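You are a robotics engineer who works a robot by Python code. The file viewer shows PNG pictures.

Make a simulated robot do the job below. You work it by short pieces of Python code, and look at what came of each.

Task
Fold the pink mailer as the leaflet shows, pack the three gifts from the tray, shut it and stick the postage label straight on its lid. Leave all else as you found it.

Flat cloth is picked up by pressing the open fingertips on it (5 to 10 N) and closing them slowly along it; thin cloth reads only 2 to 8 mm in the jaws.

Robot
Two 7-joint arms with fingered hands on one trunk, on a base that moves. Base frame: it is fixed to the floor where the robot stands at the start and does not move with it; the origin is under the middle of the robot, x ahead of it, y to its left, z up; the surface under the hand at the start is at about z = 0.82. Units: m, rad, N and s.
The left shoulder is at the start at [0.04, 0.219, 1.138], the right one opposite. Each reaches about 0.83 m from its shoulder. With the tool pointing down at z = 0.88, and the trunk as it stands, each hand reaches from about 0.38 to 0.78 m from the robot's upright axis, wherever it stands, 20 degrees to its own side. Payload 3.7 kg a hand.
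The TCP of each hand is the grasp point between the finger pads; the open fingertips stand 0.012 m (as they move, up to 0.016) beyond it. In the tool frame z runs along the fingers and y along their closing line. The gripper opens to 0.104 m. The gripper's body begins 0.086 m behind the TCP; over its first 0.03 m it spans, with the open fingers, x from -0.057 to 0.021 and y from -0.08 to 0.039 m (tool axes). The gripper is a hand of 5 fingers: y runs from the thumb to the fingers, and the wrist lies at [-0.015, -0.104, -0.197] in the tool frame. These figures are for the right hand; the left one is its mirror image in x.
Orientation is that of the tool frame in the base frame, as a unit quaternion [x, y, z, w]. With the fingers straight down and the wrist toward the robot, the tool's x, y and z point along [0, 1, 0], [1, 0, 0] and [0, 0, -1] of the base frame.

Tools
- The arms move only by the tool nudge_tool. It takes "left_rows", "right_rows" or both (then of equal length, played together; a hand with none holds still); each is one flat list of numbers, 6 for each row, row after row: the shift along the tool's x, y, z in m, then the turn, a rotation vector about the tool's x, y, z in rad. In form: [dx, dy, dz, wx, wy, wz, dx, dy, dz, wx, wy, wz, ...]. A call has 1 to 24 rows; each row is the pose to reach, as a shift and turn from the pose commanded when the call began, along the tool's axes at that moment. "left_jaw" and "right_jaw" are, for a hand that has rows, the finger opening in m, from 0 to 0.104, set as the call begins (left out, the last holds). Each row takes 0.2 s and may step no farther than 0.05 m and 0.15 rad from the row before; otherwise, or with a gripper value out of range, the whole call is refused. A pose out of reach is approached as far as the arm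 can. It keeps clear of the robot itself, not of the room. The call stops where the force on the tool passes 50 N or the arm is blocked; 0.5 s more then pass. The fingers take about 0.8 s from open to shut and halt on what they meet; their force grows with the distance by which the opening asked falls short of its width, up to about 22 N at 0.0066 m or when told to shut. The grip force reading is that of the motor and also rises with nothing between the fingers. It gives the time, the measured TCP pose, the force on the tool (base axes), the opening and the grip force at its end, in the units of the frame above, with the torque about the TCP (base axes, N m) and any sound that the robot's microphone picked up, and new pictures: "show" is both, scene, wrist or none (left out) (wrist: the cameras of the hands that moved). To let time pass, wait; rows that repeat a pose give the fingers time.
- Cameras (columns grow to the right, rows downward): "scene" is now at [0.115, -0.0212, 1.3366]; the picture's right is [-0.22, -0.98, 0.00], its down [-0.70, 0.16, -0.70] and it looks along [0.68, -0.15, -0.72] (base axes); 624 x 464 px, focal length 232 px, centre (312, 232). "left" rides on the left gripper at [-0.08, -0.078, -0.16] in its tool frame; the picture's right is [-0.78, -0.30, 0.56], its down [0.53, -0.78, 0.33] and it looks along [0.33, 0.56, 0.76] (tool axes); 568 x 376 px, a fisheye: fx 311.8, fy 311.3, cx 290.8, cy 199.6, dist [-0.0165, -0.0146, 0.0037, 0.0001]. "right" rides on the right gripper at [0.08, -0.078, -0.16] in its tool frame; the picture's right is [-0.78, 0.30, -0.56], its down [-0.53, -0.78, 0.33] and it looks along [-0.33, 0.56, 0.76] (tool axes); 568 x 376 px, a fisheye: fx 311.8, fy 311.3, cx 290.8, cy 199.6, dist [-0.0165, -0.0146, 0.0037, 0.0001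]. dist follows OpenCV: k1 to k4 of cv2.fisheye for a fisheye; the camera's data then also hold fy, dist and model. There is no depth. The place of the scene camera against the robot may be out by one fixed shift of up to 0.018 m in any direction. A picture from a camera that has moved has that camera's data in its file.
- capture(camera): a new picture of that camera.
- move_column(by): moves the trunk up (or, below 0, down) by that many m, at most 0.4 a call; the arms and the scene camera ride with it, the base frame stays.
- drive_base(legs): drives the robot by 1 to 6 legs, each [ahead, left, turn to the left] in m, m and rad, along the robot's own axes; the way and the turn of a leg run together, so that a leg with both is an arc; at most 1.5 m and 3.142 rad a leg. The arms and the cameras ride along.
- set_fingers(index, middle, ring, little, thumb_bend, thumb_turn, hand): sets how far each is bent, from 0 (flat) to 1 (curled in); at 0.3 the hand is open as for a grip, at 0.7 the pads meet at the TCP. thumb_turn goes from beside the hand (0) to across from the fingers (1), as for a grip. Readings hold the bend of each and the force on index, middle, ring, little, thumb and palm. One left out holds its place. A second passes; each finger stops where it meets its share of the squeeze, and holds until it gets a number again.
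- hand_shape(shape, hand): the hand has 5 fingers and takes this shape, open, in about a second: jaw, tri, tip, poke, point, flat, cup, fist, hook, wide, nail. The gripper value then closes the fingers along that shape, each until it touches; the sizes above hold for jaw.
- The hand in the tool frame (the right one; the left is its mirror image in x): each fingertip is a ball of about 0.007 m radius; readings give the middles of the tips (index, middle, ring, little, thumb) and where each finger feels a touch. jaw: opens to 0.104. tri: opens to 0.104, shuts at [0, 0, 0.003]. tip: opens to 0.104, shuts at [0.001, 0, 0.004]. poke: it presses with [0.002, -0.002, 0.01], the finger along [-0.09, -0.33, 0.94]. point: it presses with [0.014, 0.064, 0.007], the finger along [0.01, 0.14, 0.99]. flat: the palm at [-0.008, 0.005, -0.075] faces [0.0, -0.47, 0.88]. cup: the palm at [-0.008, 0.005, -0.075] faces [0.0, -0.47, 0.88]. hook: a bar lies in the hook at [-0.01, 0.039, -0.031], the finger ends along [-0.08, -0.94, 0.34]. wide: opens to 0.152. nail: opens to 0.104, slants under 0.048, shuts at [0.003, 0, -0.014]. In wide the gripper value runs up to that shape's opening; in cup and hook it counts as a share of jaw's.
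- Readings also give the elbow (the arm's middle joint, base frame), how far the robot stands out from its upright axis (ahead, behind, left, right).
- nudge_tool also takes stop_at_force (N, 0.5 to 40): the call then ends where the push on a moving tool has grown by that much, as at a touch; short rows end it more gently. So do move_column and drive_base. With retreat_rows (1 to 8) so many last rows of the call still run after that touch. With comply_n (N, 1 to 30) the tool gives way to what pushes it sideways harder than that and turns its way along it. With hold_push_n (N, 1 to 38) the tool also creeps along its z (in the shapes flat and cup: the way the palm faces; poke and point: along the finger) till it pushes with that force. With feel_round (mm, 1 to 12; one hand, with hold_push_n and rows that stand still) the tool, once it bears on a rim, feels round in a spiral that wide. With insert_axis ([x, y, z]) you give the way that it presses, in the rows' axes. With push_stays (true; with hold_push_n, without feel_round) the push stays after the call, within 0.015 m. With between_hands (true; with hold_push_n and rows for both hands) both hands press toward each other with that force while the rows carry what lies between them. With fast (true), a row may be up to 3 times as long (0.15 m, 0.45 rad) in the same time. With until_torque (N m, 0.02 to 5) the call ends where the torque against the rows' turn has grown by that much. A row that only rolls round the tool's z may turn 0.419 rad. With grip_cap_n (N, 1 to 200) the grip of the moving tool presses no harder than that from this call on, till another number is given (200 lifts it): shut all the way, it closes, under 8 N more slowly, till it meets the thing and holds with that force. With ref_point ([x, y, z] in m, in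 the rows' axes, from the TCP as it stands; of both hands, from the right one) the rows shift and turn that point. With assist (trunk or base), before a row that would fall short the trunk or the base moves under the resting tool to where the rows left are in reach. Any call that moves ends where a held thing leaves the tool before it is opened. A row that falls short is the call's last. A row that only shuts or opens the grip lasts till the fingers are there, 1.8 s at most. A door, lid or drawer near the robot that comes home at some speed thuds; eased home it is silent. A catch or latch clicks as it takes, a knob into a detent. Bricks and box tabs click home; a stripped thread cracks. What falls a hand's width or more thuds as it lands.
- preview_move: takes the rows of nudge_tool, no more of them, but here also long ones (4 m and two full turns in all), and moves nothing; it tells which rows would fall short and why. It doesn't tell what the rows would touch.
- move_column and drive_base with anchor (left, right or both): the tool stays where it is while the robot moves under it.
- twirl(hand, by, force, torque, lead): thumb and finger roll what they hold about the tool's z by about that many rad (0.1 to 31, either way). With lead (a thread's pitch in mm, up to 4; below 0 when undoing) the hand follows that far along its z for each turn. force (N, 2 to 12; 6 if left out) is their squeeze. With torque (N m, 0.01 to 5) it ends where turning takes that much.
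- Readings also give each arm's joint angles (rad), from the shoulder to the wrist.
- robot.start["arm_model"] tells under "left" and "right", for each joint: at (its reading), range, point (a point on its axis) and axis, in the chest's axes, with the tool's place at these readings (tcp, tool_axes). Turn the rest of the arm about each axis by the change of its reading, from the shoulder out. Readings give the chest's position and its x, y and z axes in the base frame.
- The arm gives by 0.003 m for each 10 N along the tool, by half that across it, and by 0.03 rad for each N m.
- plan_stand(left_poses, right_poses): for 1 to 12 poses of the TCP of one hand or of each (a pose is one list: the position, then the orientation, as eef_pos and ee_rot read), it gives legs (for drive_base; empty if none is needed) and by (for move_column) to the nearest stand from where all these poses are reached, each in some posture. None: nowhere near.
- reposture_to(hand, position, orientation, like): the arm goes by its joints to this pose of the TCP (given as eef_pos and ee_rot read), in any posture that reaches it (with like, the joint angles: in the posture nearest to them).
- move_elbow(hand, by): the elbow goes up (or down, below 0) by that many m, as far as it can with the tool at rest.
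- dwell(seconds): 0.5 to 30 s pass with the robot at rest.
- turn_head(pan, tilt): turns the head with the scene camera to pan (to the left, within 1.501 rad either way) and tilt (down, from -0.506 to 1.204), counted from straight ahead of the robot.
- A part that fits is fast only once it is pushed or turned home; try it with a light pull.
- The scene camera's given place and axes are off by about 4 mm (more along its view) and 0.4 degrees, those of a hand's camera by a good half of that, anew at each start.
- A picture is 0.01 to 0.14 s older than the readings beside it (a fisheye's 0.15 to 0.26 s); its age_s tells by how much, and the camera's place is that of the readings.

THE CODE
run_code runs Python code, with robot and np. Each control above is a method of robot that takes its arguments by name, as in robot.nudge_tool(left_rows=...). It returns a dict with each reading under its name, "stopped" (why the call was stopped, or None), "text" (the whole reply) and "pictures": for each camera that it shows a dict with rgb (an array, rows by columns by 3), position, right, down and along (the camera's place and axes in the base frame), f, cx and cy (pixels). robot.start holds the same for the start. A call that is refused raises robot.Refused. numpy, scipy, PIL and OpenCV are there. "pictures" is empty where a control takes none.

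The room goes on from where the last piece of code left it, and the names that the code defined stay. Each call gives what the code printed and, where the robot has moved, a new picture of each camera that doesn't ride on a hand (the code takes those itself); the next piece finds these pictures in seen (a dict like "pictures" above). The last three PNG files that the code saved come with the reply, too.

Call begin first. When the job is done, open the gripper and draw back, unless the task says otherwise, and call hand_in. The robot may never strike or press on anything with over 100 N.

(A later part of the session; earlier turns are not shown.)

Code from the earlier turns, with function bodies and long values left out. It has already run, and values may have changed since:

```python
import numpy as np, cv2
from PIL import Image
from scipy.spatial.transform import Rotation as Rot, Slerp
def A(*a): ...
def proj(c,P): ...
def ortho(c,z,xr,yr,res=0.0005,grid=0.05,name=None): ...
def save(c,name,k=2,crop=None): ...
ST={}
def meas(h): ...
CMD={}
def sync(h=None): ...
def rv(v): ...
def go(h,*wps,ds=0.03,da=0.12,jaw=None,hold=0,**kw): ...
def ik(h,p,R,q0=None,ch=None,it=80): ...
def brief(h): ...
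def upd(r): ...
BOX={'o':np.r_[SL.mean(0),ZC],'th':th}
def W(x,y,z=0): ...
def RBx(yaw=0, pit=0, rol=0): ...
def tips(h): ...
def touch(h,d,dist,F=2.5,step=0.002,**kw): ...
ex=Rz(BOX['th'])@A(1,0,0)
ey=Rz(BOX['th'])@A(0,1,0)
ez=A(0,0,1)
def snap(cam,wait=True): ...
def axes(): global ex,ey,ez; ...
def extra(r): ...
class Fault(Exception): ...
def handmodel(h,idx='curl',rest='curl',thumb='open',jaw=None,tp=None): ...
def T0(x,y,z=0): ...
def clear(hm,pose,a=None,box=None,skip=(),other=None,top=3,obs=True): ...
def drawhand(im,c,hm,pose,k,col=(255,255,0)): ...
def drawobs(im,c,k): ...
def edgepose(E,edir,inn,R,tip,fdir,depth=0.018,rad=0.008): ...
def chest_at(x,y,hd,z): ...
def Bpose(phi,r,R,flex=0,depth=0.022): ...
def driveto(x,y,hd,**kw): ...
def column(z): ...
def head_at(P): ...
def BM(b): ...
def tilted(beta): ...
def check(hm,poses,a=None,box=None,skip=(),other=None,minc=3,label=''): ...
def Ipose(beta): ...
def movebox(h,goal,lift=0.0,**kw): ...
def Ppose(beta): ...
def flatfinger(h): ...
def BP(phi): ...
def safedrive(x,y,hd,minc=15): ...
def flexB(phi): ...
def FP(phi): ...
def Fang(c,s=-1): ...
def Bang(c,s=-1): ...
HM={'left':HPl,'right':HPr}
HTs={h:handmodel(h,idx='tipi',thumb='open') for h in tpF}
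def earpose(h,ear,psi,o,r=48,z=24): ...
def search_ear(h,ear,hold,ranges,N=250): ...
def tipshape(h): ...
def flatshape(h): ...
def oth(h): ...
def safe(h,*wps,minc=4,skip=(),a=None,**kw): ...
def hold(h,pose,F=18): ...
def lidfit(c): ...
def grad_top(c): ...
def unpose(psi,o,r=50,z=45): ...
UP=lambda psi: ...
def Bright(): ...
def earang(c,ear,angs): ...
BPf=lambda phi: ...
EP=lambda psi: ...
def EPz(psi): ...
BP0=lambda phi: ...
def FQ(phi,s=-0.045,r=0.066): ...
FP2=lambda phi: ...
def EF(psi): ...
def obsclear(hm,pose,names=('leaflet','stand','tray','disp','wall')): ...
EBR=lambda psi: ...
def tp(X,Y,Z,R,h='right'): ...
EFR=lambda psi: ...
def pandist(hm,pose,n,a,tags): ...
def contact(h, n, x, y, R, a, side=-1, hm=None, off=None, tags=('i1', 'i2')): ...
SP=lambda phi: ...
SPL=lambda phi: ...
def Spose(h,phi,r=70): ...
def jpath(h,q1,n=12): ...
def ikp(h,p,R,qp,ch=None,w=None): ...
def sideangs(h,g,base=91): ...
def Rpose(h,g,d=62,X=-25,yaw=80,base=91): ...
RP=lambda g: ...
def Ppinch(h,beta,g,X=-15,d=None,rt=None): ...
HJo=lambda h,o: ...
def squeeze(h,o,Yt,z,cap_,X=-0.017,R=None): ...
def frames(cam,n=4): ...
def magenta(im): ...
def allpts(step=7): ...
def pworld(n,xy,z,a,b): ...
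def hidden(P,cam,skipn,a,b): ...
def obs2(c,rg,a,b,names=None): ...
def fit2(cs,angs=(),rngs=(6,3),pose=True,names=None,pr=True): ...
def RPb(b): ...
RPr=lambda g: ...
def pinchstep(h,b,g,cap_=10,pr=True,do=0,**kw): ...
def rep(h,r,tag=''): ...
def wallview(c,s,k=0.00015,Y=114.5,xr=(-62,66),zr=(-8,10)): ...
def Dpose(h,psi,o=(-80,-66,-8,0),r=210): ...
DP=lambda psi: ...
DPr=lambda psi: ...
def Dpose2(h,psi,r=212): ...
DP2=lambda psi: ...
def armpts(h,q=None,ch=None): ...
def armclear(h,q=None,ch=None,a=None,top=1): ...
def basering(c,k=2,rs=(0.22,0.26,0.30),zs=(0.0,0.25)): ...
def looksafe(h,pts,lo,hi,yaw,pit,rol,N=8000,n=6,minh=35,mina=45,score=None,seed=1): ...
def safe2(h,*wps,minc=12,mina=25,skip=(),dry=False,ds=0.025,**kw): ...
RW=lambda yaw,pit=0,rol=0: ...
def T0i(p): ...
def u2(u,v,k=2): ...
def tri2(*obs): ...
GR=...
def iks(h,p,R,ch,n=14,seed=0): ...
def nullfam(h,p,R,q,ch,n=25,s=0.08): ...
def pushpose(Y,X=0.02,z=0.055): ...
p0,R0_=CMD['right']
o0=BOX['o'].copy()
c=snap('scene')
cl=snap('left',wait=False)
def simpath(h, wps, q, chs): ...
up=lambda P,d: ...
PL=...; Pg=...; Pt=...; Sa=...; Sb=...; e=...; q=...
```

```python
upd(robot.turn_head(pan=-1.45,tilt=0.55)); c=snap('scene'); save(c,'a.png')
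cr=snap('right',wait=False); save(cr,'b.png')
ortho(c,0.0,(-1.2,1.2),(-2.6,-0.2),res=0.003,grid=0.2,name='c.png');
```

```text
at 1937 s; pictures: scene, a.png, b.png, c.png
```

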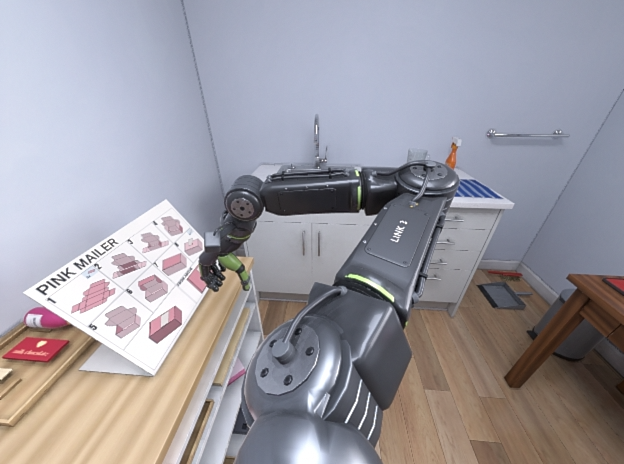

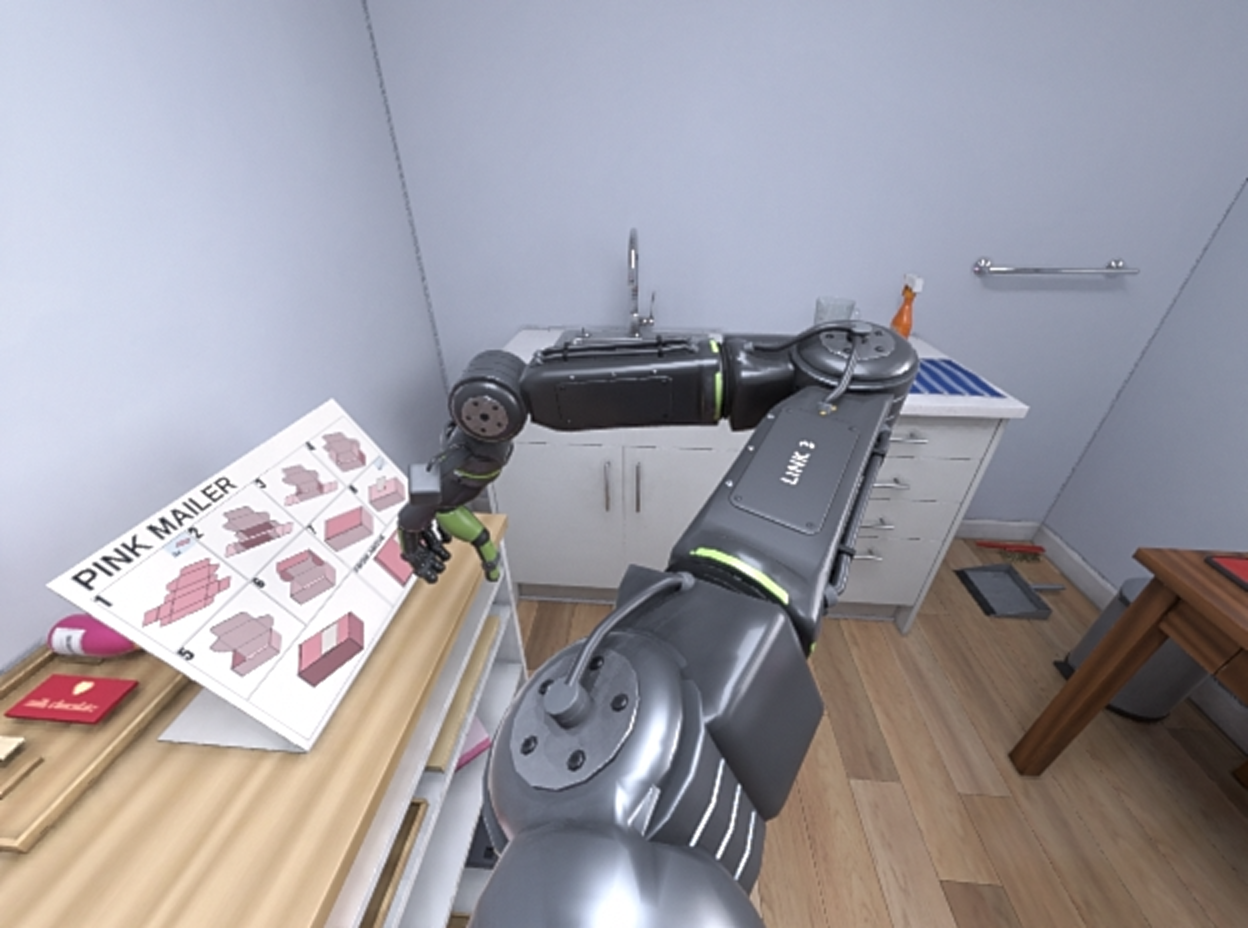

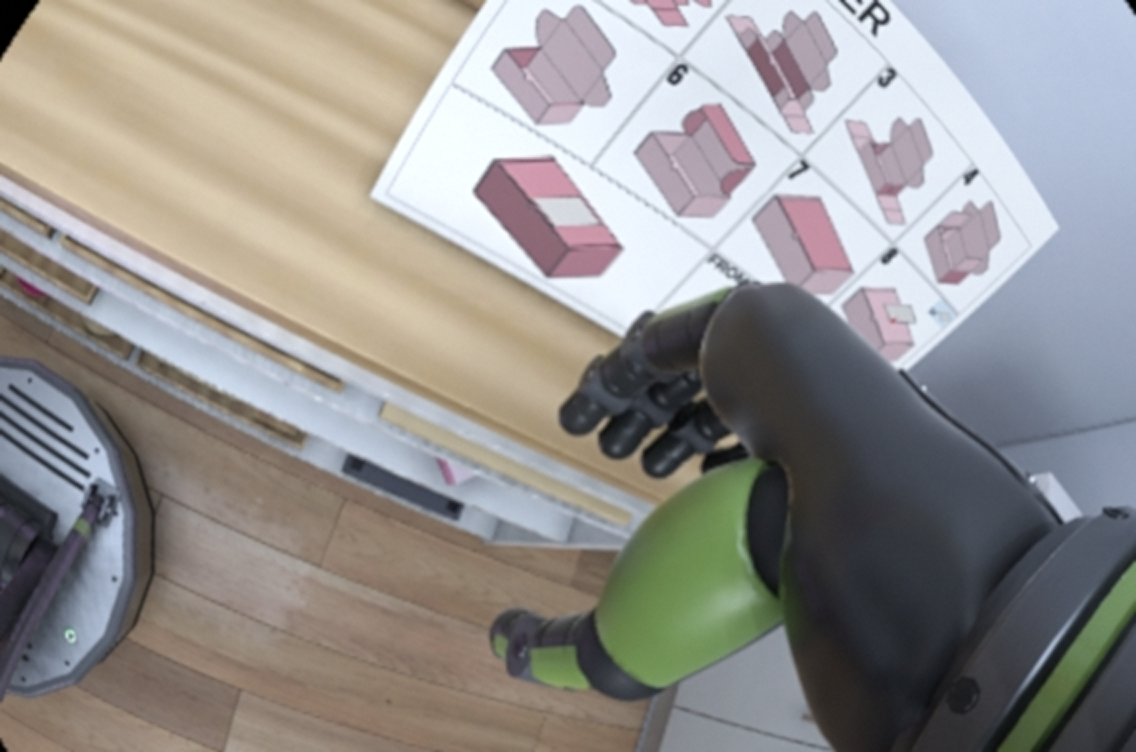

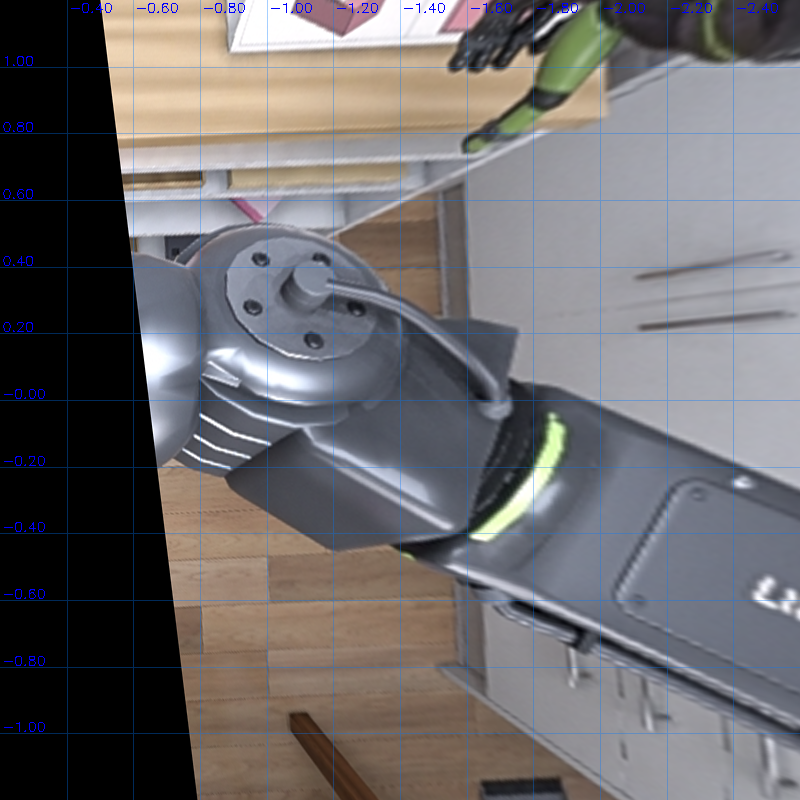

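```python
upd(robot.turn_head(pan=0.0,tilt=0.7))
HM['left']=HTs['left']
safedrive(-0.07,-0.192,0.003)
safe2('left',(A(0.36,0.05,1.0),RW(-30,0,4)),(A(0.385,0.025,1.0),RW(-16,0,8)))
print(ST['left_joint angles'],ST['left_elbow'] if 'left_elbow' in ST else '')
safedrive(-0.07,-0.56,0.003)
upd(robot.hand_shape(shape='jaw',hand='left')); go('left',CMD['left'],jaw=0.08,hold=3,quiet=True,grip_cap_n=19); HM['left']=HJo('left',0.08)
print(ST['left_fingertips'],ST['chest position'],ST['left_joint angles'])
```

```text
left (48.2, 'i2', 'F')
right (187.1, 'i2', 'table')
base [-0.0735, -0.1851, 0.002] []
ok hand (67.3, 'i2', 'DL') arm planned (228.5, 'fore', 'DL') now (232.1, 'fore', 'DL')
[1.204, 0.991, -1.04, 2.19, 0.974, -1.503, 0.747] [0.143, 0.2865, 1.1138]
left (25.6, 'i2', 'DR')
right (239.0, 'i2', 'table')
base [-0.0695, -0.5663, 0.002] []
[[-0.0057, 0.0458, 0.0039], [0.011, 0.0472, 0.004], [0.0269, 0.048, -0.0008], [0.0418, 0.0481, -0.0156], [-0.0004, -0.0472, 0.0032]] [-0.0703, -0.5655, 1.173] [1.204, 0.993, -1.038, 2.189, 0.976, -1.501, 0.744]
at 1951 s; pictures: scene
```

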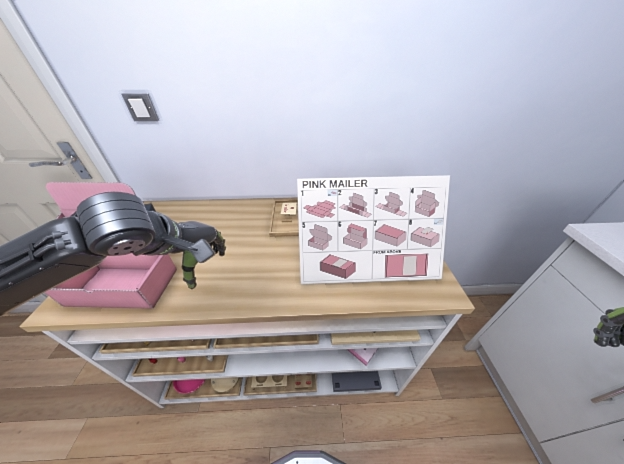

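```python
safedrive(0.08,-0.565,0.003)
Pt=(A(0.735,-0.445,0.96),RW(-70,0,12))
safe2('left',Pt,dry=True)
q=np.array(ST['left_joint angles']); x0,y0,h0=ST['robot x, y, heading']; z0=ST['chest position'][2]
Sa=(x0,y0,h0,z0); Sb=(x0,y0,-0.65,z0)
simpath('left',[meas('left'),Pt,Pt,(A(0.80,-0.48,0.94),GR['card'][1]),GR['card']],q,[Sa,Sa,Sb,Sb,Sb])
```

```text
left (157.2, 'i0', 'leaflet')
right (182.3, 'm2', 'table')
base [0.081, -0.5665, -0.006] []
hand (63.4, 'i2', 'gifts') arm (73.9, 'upper', 'DR') every row is in reach
1 [ 1.32  0.43 -1.09  1.02  1.47 -1.15 -0.83] e 0.0001 (73.0, 'upper', 'DR') (63.3, 'i1', 'strut')
2 [ 0.9   1.6  -0.97  1.7   1.74 -0.84 -0.6 ] e 0.0001 (43.1, 'fore', 'T') (66.8, 'i1', 'strut')
3 [ 1.08  1.17 -0.91  1.04  1.85 -1.28 -1.16] e 0.0 (39.9, 'upper', 'T') (68.9, 'i1', 'strut')
4 [ 0.98  0.99 -0.92  0.73  1.88 -1.18 -1.41] e 0.0 (67.4, 'upper', 'T') (5.0, 'i2', 'table')
at 1953 s; pictures: scene
```

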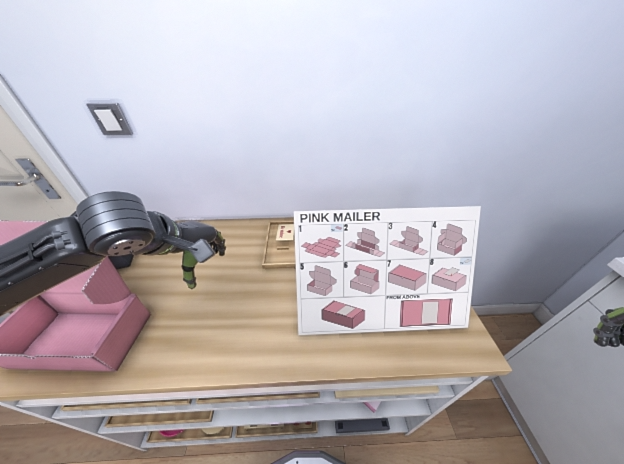

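```python
Pt=(A(0.745,-0.45,0.96),RW(-70,0,12))
safe2('left',Pt)
def turnto(hd,h='left',step=0.17):
    while abs(hd-ST['robot x, y, heading'][2])>0.02:
        d=float(np.clip(hd-ST['robot x, y, heading'][2],-step,step))
        r=upd(robot.drive_base(legs=[[0,0,d]],anchor=h)); sync(); ac=armclear(h)[0]
        print(ST['robot x, y, heading'],meas(h)[0],np.round(ST[h+'_joint angles'],2),ac,r['stopped'],extra(r))
        if r['stopped'] or ac[0]<20: raise Fault('turn')
turnto(-0.33)
Pt2=(A(0.795,-0.475,0.945),RW(-82,0,10))
safe2('left',Pt2)
turnto(-0.65)
L1=snap('left'); save(L1,'a.png')
```

```text
ok hand (63.4, 'i2', 'gifts') arm planned (74.2, 'upper', 'DR') now (93.3, 'upper', 'DR')
[0.0793, -0.5651, -0.175] [ 0.7436 -0.4506  0.96  ] [ 1.25  0.68 -1.02  1.22  1.45 -1.16 -0.72] (62.6, 'upper', 'DR') None []
[0.0811, -0.5672, -0.327] [ 0.7416 -0.4497  0.9608] [ 1.15  0.95 -0.95  1.4   1.46 -1.13 -0.64] (48.8, 'upper', 'DR') None []
ok hand (48.5, 'i2', 'gifts') arm planned (54.9, 'upper', 'DR') now (90.5, 'upper', 'T')
[0.0777, -0.5643, -0.5] [ 0.7959 -0.4774  0.9453] [ 1.13  0.97 -0.86  1.09  1.63 -1.24 -1.03] (61.3, 'upper', 'T') None []
[0.0821, -0.5662, -0.65] [ 0.7952 -0.4766  0.9445] [ 0.94  1.25 -0.78  1.24  1.75 -1.16 -1.01] (45.5, 'upper', 'T') None []
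at 1967 s; pictures: scene, a.png
```

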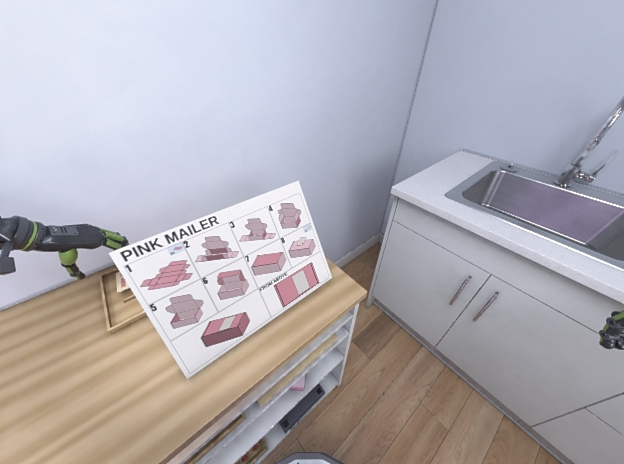

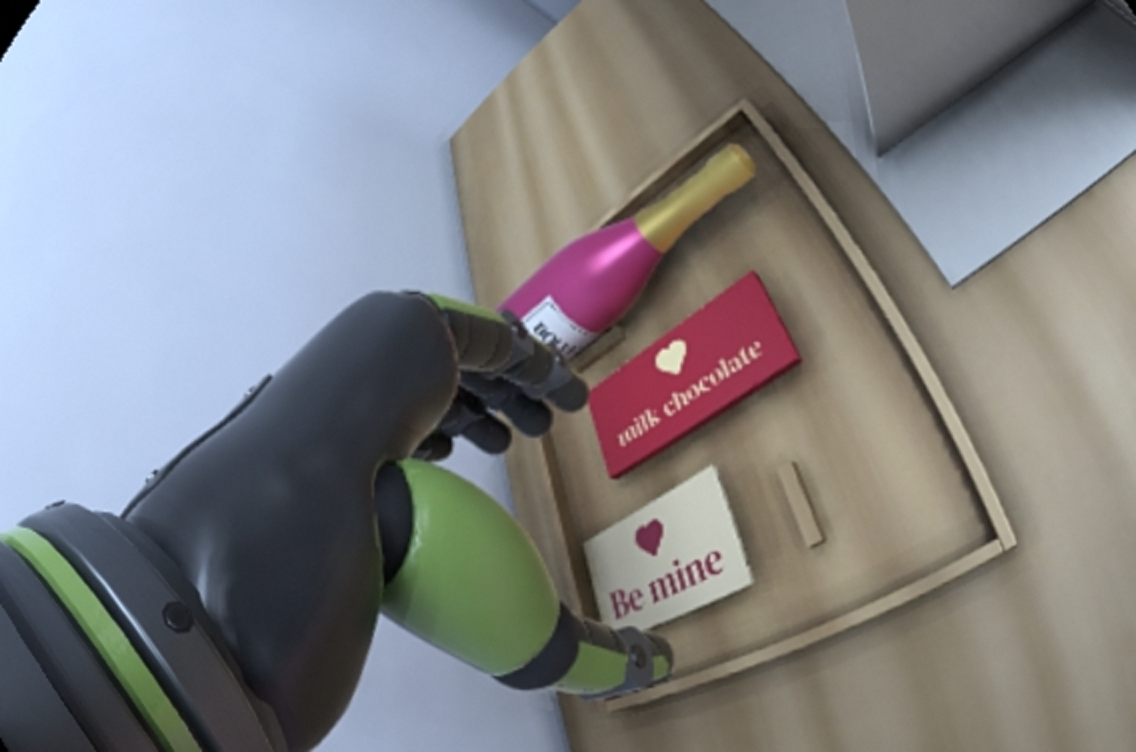

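```python
upd(robot.hand_shape(shape='tri',hand='left')); go('left',CMD['left'],jaw=0.07,hold=4,quiet=True); print(ST['left_fingertips'])
HM['left']=handmodel('left',idx='jaw',rest='jaw',thumb='jaw',jaw=0.07,tp=ST['left_fingertips'])
Rg=RW(-87.3,0,3)
hov=(A(0.793,-0.563,0.895),Rg)
safe2('left',hov,(hov[0]-A(0,0,0.057),Rg),dry=True,skip=[('','gifts'),('','tray')])
safe2('left',(A(0.795,-0.52,0.93),Rg),hov,skip=[('','gifts'),('','tray')])
L2=snap('left'); save(L2,'a.png'); print(brief('left'),ST['left_joint angles'])
```

```text
[[-0.0092, 0.0425, 0.0044], [0.0088, 0.042, 0.0043], [0.0249, -0.0068, -0.0549], [0.0372, -0.0081, -0.0626], [0.0003, -0.043, 0.0044]]
hand (5.4, 't3', 'table') arm (56.3, 'upper', 'T') every row is in reach
ok hand (58.6, 'cam1', 'leaflet') arm planned (58.5, 'upper', 'T') now (91.1, 'fore', 'leaflet')
L p=[ 0.7937 -0.5639  0.8964] err=[ 0.3 -0.3  0.7] ang=0.002 F=[0.2, -0.5, 0.2] T=[0.02, -0.01, -0.01] open=0.0711 ff=[0.0, 0.0, 0.0, 0.1, 0.0, 0.0] meanF=[-0.36, 0.3, -0.18] [1.026, 0.956, -0.817, 0.993, 1.679, -1.246, -1.058]
at 1972 s; pictures: scene, a.png
```

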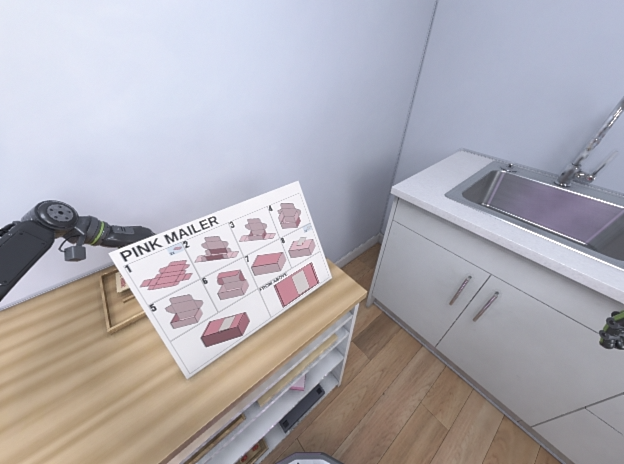

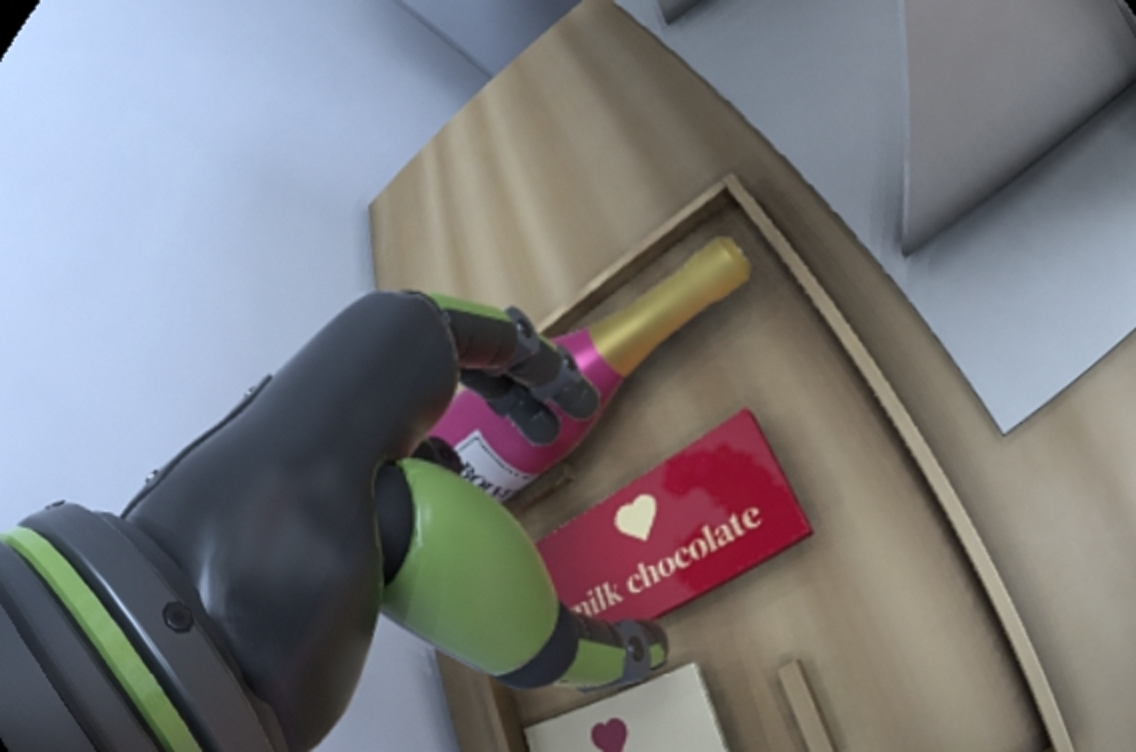

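```python
pts={'choc near R':[(L1,754,270),(L2,748,409)],'choc near L':[(L1,802,358),(L2,813,531)],'choc heart':[(L1,671,356),(L2,637,517)],
'card near R':[(L1,713,465),(L2,696,662)],'card heart':[(L1,650,536),(L2,610,737)],'card far R':[(L1,584,543),(L2,524,728)],
'tray nearR':[(L1,744,98),(L2,731,173)],'rail R':[(L1,788,463),(L2,789,663)],'cap':[(L1,742,160),(L2,734,257)],'gold':[(L1,649,235),(L2,606,352)],
'table far R':[(L1,450,143),(L2,368,207)],'stand corner':[(L1,951,288),(L2,1003,435)],'strutfoot':[(L1,879,157),(L2,906,255)]}
for k,o in pts.items():
    p,e=tri2(*o); print(k,p,T0i(p),e)
ims=[ortho(c,0.841,(0.70,0.92),(-0.70,-0.42),res=0.0004,grid=0.02) for c in (L1,L2)]
Image.fromarray(np.hstack(ims)).save('a.png')
```

```text
choc near R [ 0.7483 -0.5944  0.8352] [ 0.1468 -0.3831  0.0152] [0.0005, 0.0005]
choc near L [ 0.7463 -0.5411  0.8304] [ 0.1468 -0.3297  0.0104] [0.0004, 0.0004]
choc heart [ 0.8072 -0.577   0.8379] [ 0.2063 -0.368   0.0179] [0.0002, 0.0002]
card near R [ 0.8058 -0.5144  0.8337] [ 0.2074 -0.3054  0.0137] [0.0001, 0.0001]
card heart [ 0.8548 -0.4972  0.8295] [ 0.2571 -0.2902  0.0095] [0.0005, 0.0005]
card far R [ 0.9065 -0.5129  0.821 ] [ 0.3081 -0.3079  0.001 ] [0.0007, 0.0007]
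tray nearR [ 0.7032 -0.7015  0.8357] [ 0.0973 -0.4883  0.0157] [0.0, 0.0]
rail R [ 0.774  -0.5011  0.8248] [ 0.1761 -0.2909  0.0048] [0.0009, 0.0009]
cap [ 0.7229 -0.6509  0.8457] [ 0.119  -0.4385  0.0257] [0.0001, 0.0001]
gold [ 0.7921 -0.6496  0.8438] [ 0.1883 -0.44    0.0238] [0.0004, 0.0004]
table far R [ 0.9991 -1.0155  0.7984] [ 0.3805 -0.8139 -0.0216] [0.0014, 0.0014]
stand corner [ 0.6682 -0.5386  0.8163] [ 0.0689 -0.3241 -0.0037] [0.0001, 0.0001]
strutfoot [ 0.6604 -0.6244  0.8153] [ 0.0577 -0.4096 -0.0047] [0.0003, 0.0003]
at 1972 s; pictures: a.png
```

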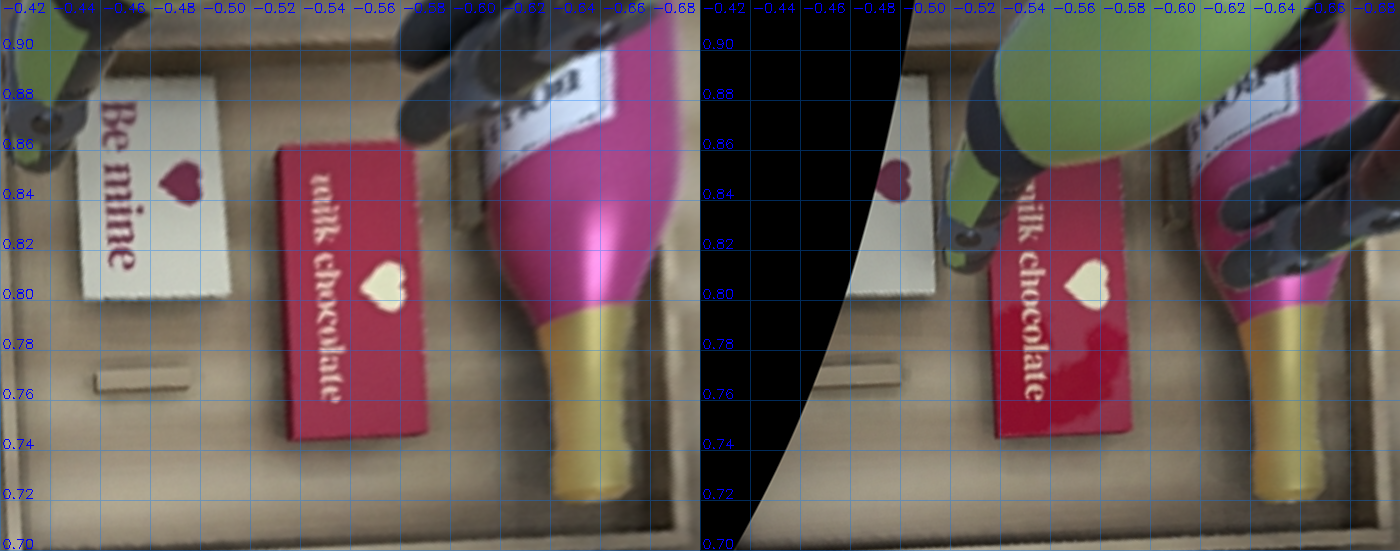

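```python
go('left',(A(0.793,-0.563,0.858),Rg),ds=0.012,stop_at_force=3)
L3=snap('left'); save(L3,'a.png')
r=touch('left',[0,0,-1],0.028,F=1.5,step=0.0015); print(tips('left'))
c=snap('left'); save(c,'b.png')
```

```text
L p=[ 0.7947 -0.5628  0.8589] err=[1.7 0.2 0.9] ang=0.004 F=[0.2, -0.2, 0.1] T=[0.0, -0.02, -0.01] open=0.0711 ff=[0.0, 0.0, 0.0, 0.0, 0.0, 0.0]
L p=[ 0.7946 -0.5634  0.838 ] err=[ 1.6 -0.4  8. ] ang=0.002 F=[-0.2, -0.2, 1.8] T=[-0.06, 0.02, -0.02] open=0.0710 ff=[1.2, 0.2, 0.0, 0.0, 0.1, 0.0]
  >> ['left: [[-0.0137, 0.0456, 0.0109], -, -, -, -]', 'stopped in row 16 (left hand): FORCEhe tool got']
[[ 0.7876 -0.6063  0.8332]
 [ 0.8055 -0.6049  0.8342]
 [ 0.8163 -0.5555  0.8941]
 [ 0.8281 -0.5537  0.9024]
 [ 0.7932 -0.5204  0.8336]]
at 1979 s; pictures: scene, a.png, b.png
```

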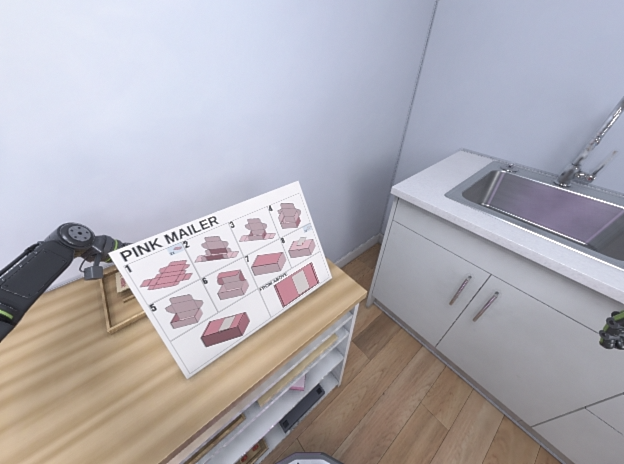

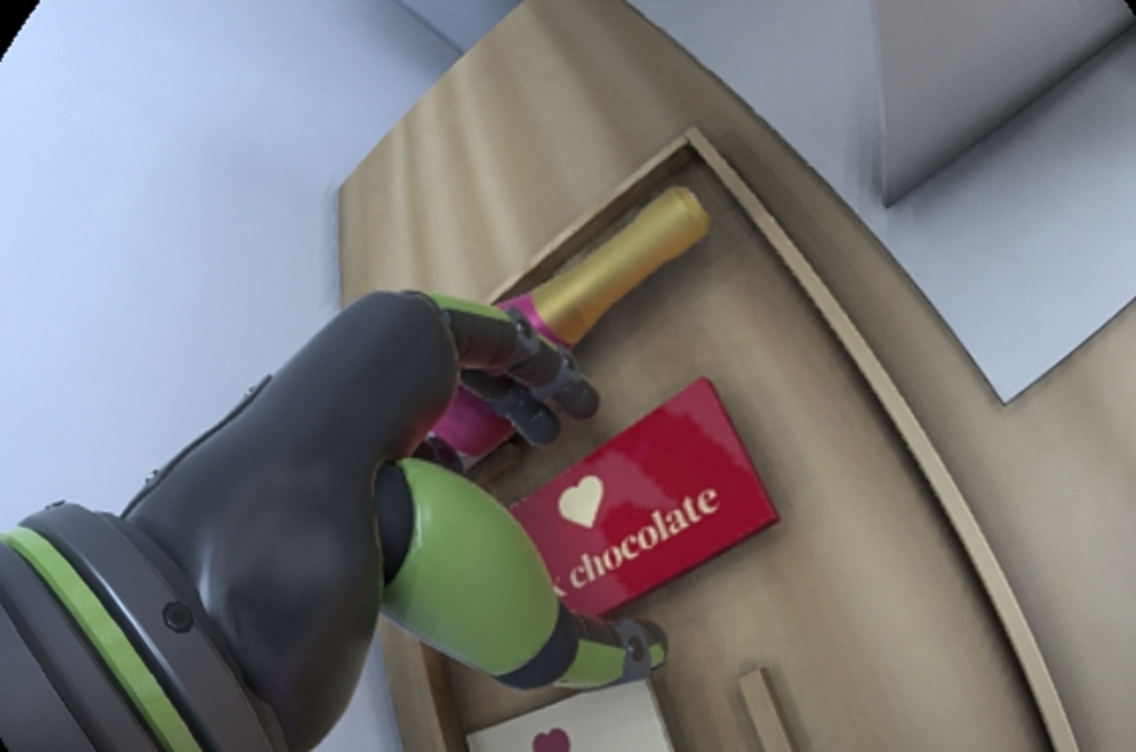

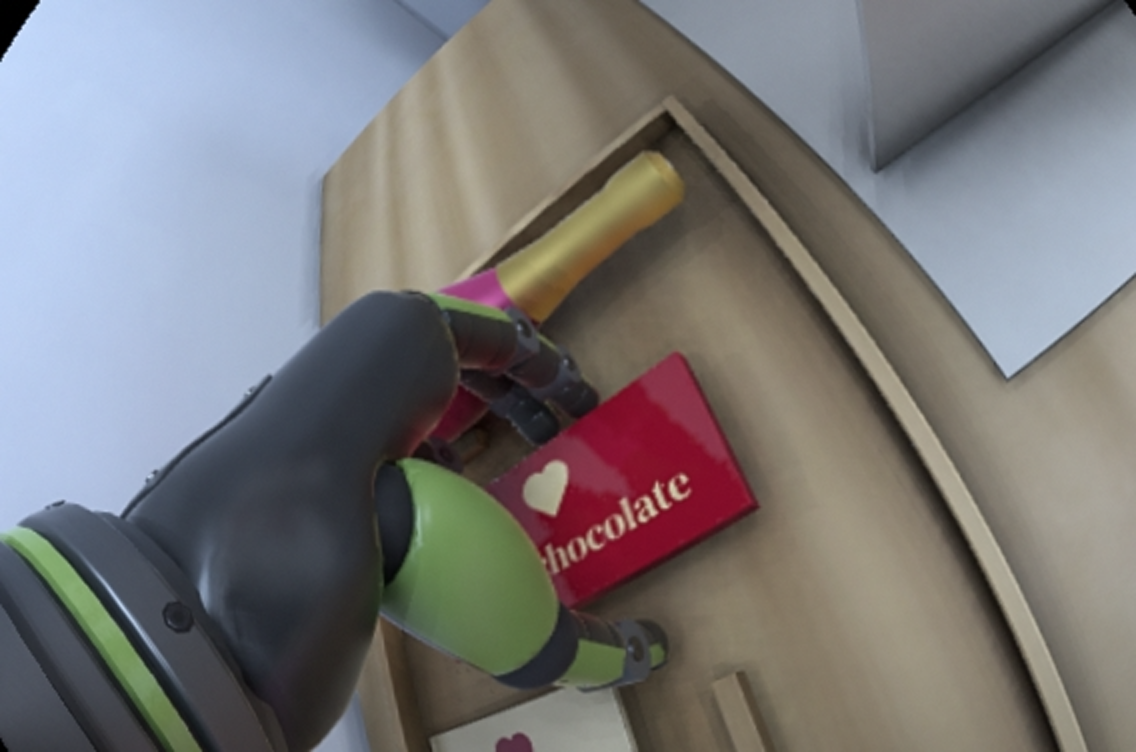

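```python
L4=c
for k,o in {'nearR':[(L1,754,270),(L2,748,409),(L3,707,377),(L4,679,352)],'nearL bot':[(L1,802,360),(L2,813,533),(L3,780,520),(L4,760,508)],'heart':[(L1,671,356),(L2,637,517),(L3,582,502),(L4,545,489)],
 'rail R':[(L1,788,463),(L2,789,663),(L3,752,672),(L4,727,677)],'tray nearR':[(L1,744,98),(L2,731,173),(L3,694,127),(L4,671,95)],'stand':[(L1,951,288),(L2,1003,435),(L3,1005,405),(L4,1008,379)]}.items():
    print(k,*tri2(*o))
im=cv2.resize(L4['rgb'],None,fx=4,fy=4,interpolation=cv2.INTER_CUBIC)
for t in tips('left')[[0,1,4]]:
    u,v=(proj(L4,t)+0.5)*4-0.5; cv2.circle(im,(int(u),int(v)),int(4*311*0.007/np.linalg.norm(t-L4['position'])),(255,255,0),1)
Image.fromarray(im[600:1450,850:1650]).save('a.png')
```

```text
nearR [ 0.748  -0.5947  0.8354] [0.0004, 0.0008, 0.0004, 0.0007]
nearL bot [ 0.747  -0.5414  0.828 ] [0.0002, 0.0007, 0.0006, 0.0007]
heart [ 0.8078 -0.5779  0.8367] [0.0002, 0.0005, 0.0004, 0.0002]
rail R [ 0.7744 -0.5014  0.8242] [0.0011, 0.0007, 0.0007, 0.0001]
tray nearR [ 0.7028 -0.6992  0.8379] [0.0002, 0.0003, 0.0001, 0.0006]
stand [ 0.6679 -0.5383  0.8183] [0.0007, 0.0007, 0.0004, 0.0012]
at 1979 s; pictures: a.png
```

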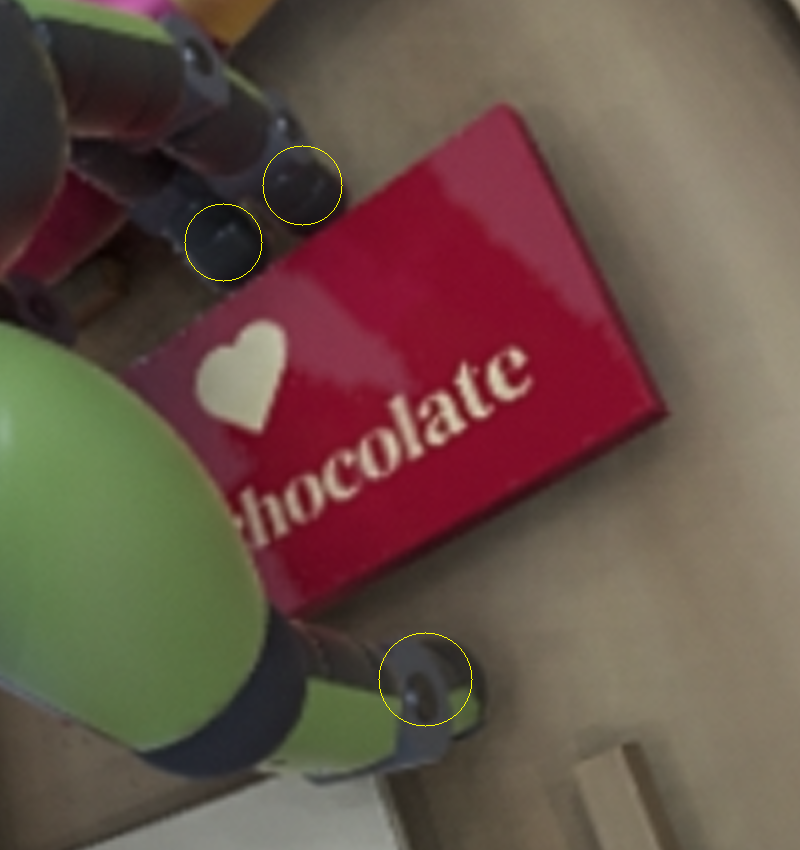

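```python
go('left',(A(0.7945,-0.5645,0.841),Rg),quiet=True,soft=True)
r=go('left',CMD['left'],jaw=0.0,hold=6,grip_cap_n=9); print(ST['left_fingertips'])
c=snap('left'); save(c,'a.png')
r=go('left',CMD['left'][0]+A(0,0,0.03),ds=0.006)
L5=snap('left'); save(L5,'b.png'); print(brief('left'))
```

```text
L p=[ 0.7944 -0.5632  0.8415] err=[-0.1  1.3  0.5] ang=0.002 F=[0.5, -0.2, 0.4] T=[0.0, 0.0, 0.0] open=0.0487 ff=[4.2, 4.7, 0.0, 0.0, 8.8, 0.0] meanF=[-0.12, -0.14, -0.08]
  >> ['left: [[-0.0089, 0.0256, 0.0042], [0.0092, 0.0243, 0.0041], -, -, [0.0, -0.0296, 0.0032]]']
[[-0.0087, 0.0296, 0.0045], [0.0092, 0.0307, 0.0045], [0.0247, -0.0059, -0.0645], [0.0373, -0.0055, -0.0696], [-0.0001, -0.034, 0.0033]]
L p=[ 0.7947 -0.5629  0.8724] err=[0.2 1.6 1.4] ang=0.002 F=[0.3, -0.3, 0.0] T=[0.0, 0.01, -0.03] open=0.0487 ff=[4.3, 4.7, 0.0, 0.0, 9.0, 0.0]
  >> ['left: [[-0.0091, 0.0254, 0.0042], [0.0092, 0.0253, 0.0046], -, -, [0.0004, -0.0302, 0.0026]]']
L p=[ 0.7947 -0.5628  0.872 ] err=[0.2 1.7 1. ] ang=0.002 F=[-0.6, -0.5, 0.6] T=[0.02, -0.01, 0.02] open=0.0487 ff=[4.3, 4.6, 0.1, 0.0, 9.0, 0.0] meanF=[0.04, -0.13, -0.61]
at 1985 s; pictures: scene, a.png, b.png
```

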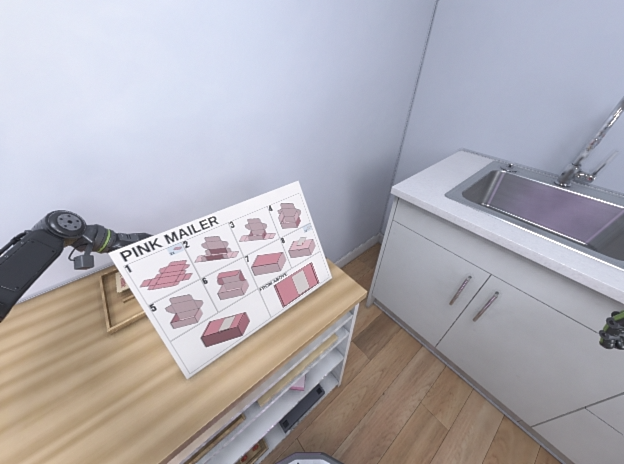

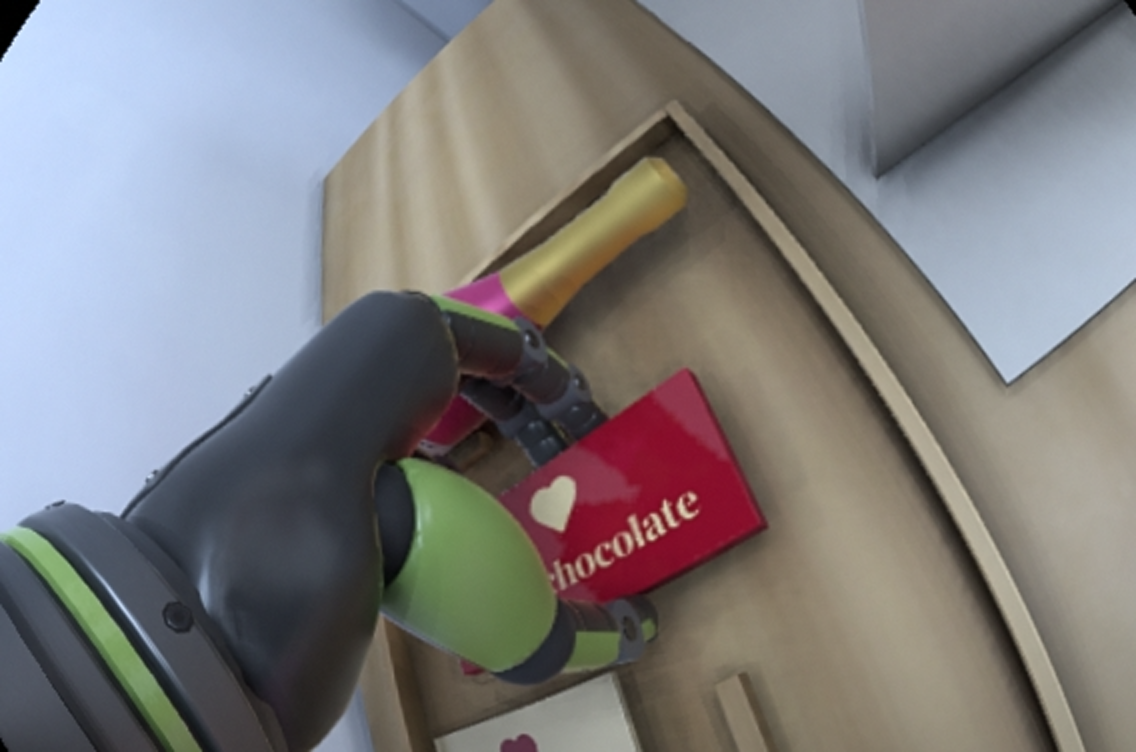

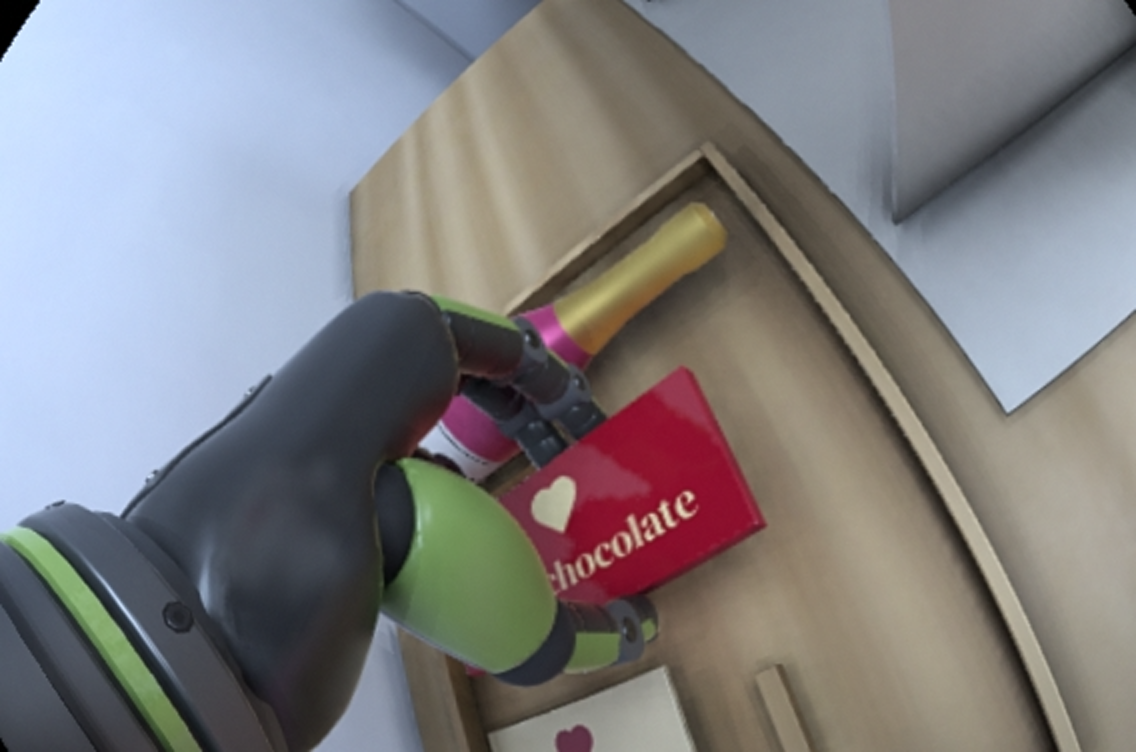

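```python
def withobj(hm,pts,r):
    C,rr,t=hm; pts=np.array(pts); return np.vstack([C,pts]),np.concatenate([rr,np.ones(len(pts))*r]),np.concatenate([t,np.array(['obj']*len(pts))])
def trimodel(o): return handmodel('left',idx='jaw',rest='jaw',thumb='jaw',jaw=o,tp=ST['left_fingertips'])
HM['left']=withobj(trimodel(0.05),[(x,y+x*0.05,0.004) for x in np.linspace(-0.041,0.069,12) for y in(-0.023,0.018)],0.005)
SK=[('','gifts'),('','tray')]
def back_from_tray(zl=0.93):
    p,R=CMD['left']
    safe2('left',(A(p[0],p[1],zl),R),Pt2,skip=SK,ds=0.02)
    turnto(-0.33)
    safe2('left',Pt,ds=0.02)
    turnto(0.0)
    safe2('left',(A(0.62,-0.38,0.99),RW(-42,0,8)),(A(0.535,-0.34,1.0),RW(-12,0,4)),ds=0.02)
back_from_tray()
print(brief('left'),ST['left_joint angles'])
head_at(BOX['o']+A(0,-0.1,0.05))
```

```text
ok hand (56.2, 'cam1', 'leaflet') arm planned (47.3, 'upper', 'T') now (45.0, 'upper', 'T')
[0.0793, -0.5651, -0.477] [ 0.7951 -0.4749  0.9434] [ 1.1   0.92 -0.79  1.07  1.57 -1.27 -1.03] (65.0, 'upper', 'T') None ['left: [[-0.009, 0.0256, 0.0043], [0.0079, 0.0247, 0.0035], -, -, [-0.0012, -0.0307, 0.0037]]']
[0.0827, -0.564, -0.333] [ 0.796  -0.4767  0.9449] [ 1.23  0.65 -0.84  0.86  1.5  -1.3  -1.11] (92.0, 'upper', 'T') None ['left: [[-0.0084, 0.0252, 0.0041], [0.0083, 0.0247, 0.0047], -, -, [0.0002, -0.0299, 0.003]]']
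ok hand (48.6, 'obj', 'gifts') arm planned (41.7, 'upper', 'DR') now (38.8, 'upper', 'DR')
[0.0807, -0.5622, -0.158] [ 0.7435 -0.449   0.9586] [ 1.18  0.62 -0.87  1.19  1.34 -1.24 -0.74] (58.5, 'upper', 'DR') None ['left: [[-0.0087, 0.0253, 0.0039], [0.0088, 0.0252, 0.0046], -, -, [0.0, -0.0296, 0.0031]]']
[0.0819, -0.5629, -0.008] [ 0.7438 -0.4485  0.9587] [ 1.27  0.35 -0.91  0.95  1.32 -1.23 -0.86] (91.8, 'upper', 'DR') None ['left: [[-0.0088, 0.0247, 0.0041], [0.0085, 0.0261, 0.0036], -, -, [0.0004, -0.0305, 0.0032]]']
ok hand (60.1, 'obj', 'strut') arm planned (63.8, 'upper', 'DR') now (128.6, 'fore', 'DR')
L p=[ 0.5361 -0.343   0.9984] err=[ 0.4 -1.2 -0.6] ang=0.001 F=[-0.2, -0.2, -1.3] T=[0.01, -0.01, 0.0] open=0.0487 ff=[3.9, 4.8, 0.0, 0.1, 8.5, 0.0] [0.986, 0.974, -0.777, 2.194, 0.953, -1.576, 0.728]
at 2004 s; pictures: scene
```

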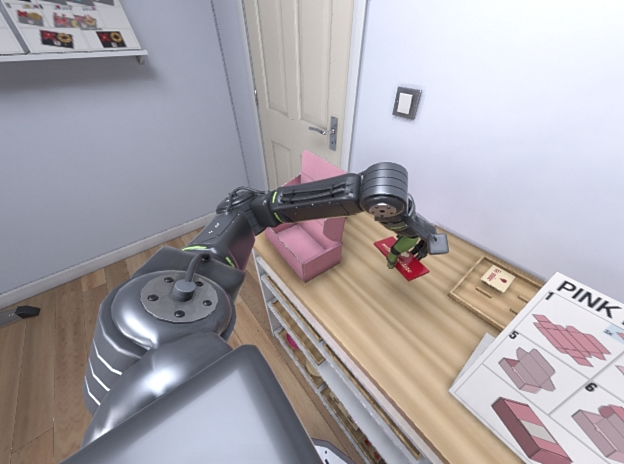

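```python
safedrive(-0.08,-0.563,-0.008)
safedrive(-0.08,-0.31,-0.008)
head_at(BOX['o']+A(0,-0.03,0.05))
c=snap('scene'); cl=snap('left',wait=False); fit2([c,cl],angs=('B','lid')); save(cl,'a.png')
Rpl=RBx(-3,0,3)
def boxpose(X,Y,z,R): return (BOX['o']+ex*X+ey*Y+ez*z,R)
for o in(0.05,0.062):
    print(o,clear(HJo('left',o),boxpose(-0.009,-0.052,0.013,Rpl),top=4))
safe2('left',boxpose(-0.05,-0.05,0.15,Rpl),boxpose(-0.009,-0.052,0.125,Rpl),boxpose(-0.009,-0.052,0.03,Rpl),dry=True)
```

```text
left (121.7, 'obj', 'DR')
right (182.9, 'm2', 'table')
base [-0.079, -0.5664, -0.004] ['left: [[-0.0091, 0.0247, 0.0041], [0.0087, 0.0248, 0.0042], -, -, [-0.0005, -0.0301, 0.0028]]']
left (48.3, 'm1', 'DR')
right (250.2, 'i2', 'table')
base [-0.0772, -0.3161, -0.002] ['left: [[-0.0078, 0.0253, 0.0041], [0.0084, 0.0263, 0.004], -, -, [0.0001, -0.0299, 0.0035]]']
box [ 0.469  -0.0308  0.822 ] -0.93 {'B': 85.8, 'lid': -1.0} n [277, 173] res 0.4 camshift [-1.3 -1.3  0.   1.3  1.3  2.2]
0.05 [(1.9, 'i2', 'base'), (3.9, 'i2', 'table'), (9.0, 't1', 'F'), (18.0, 'm0', 'B')]
0.062 [(2.0, 'i2', 'base'), (4.0, 'i2', 'table'), (7.8, 't2', 'F'), (15.9, 'm0', 'B')]
hand (8.8, 't1', 'F') arm (94.6, 'fore', 'DR') every row is in reach
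at 2010 s; pictures: scene, a.png
```

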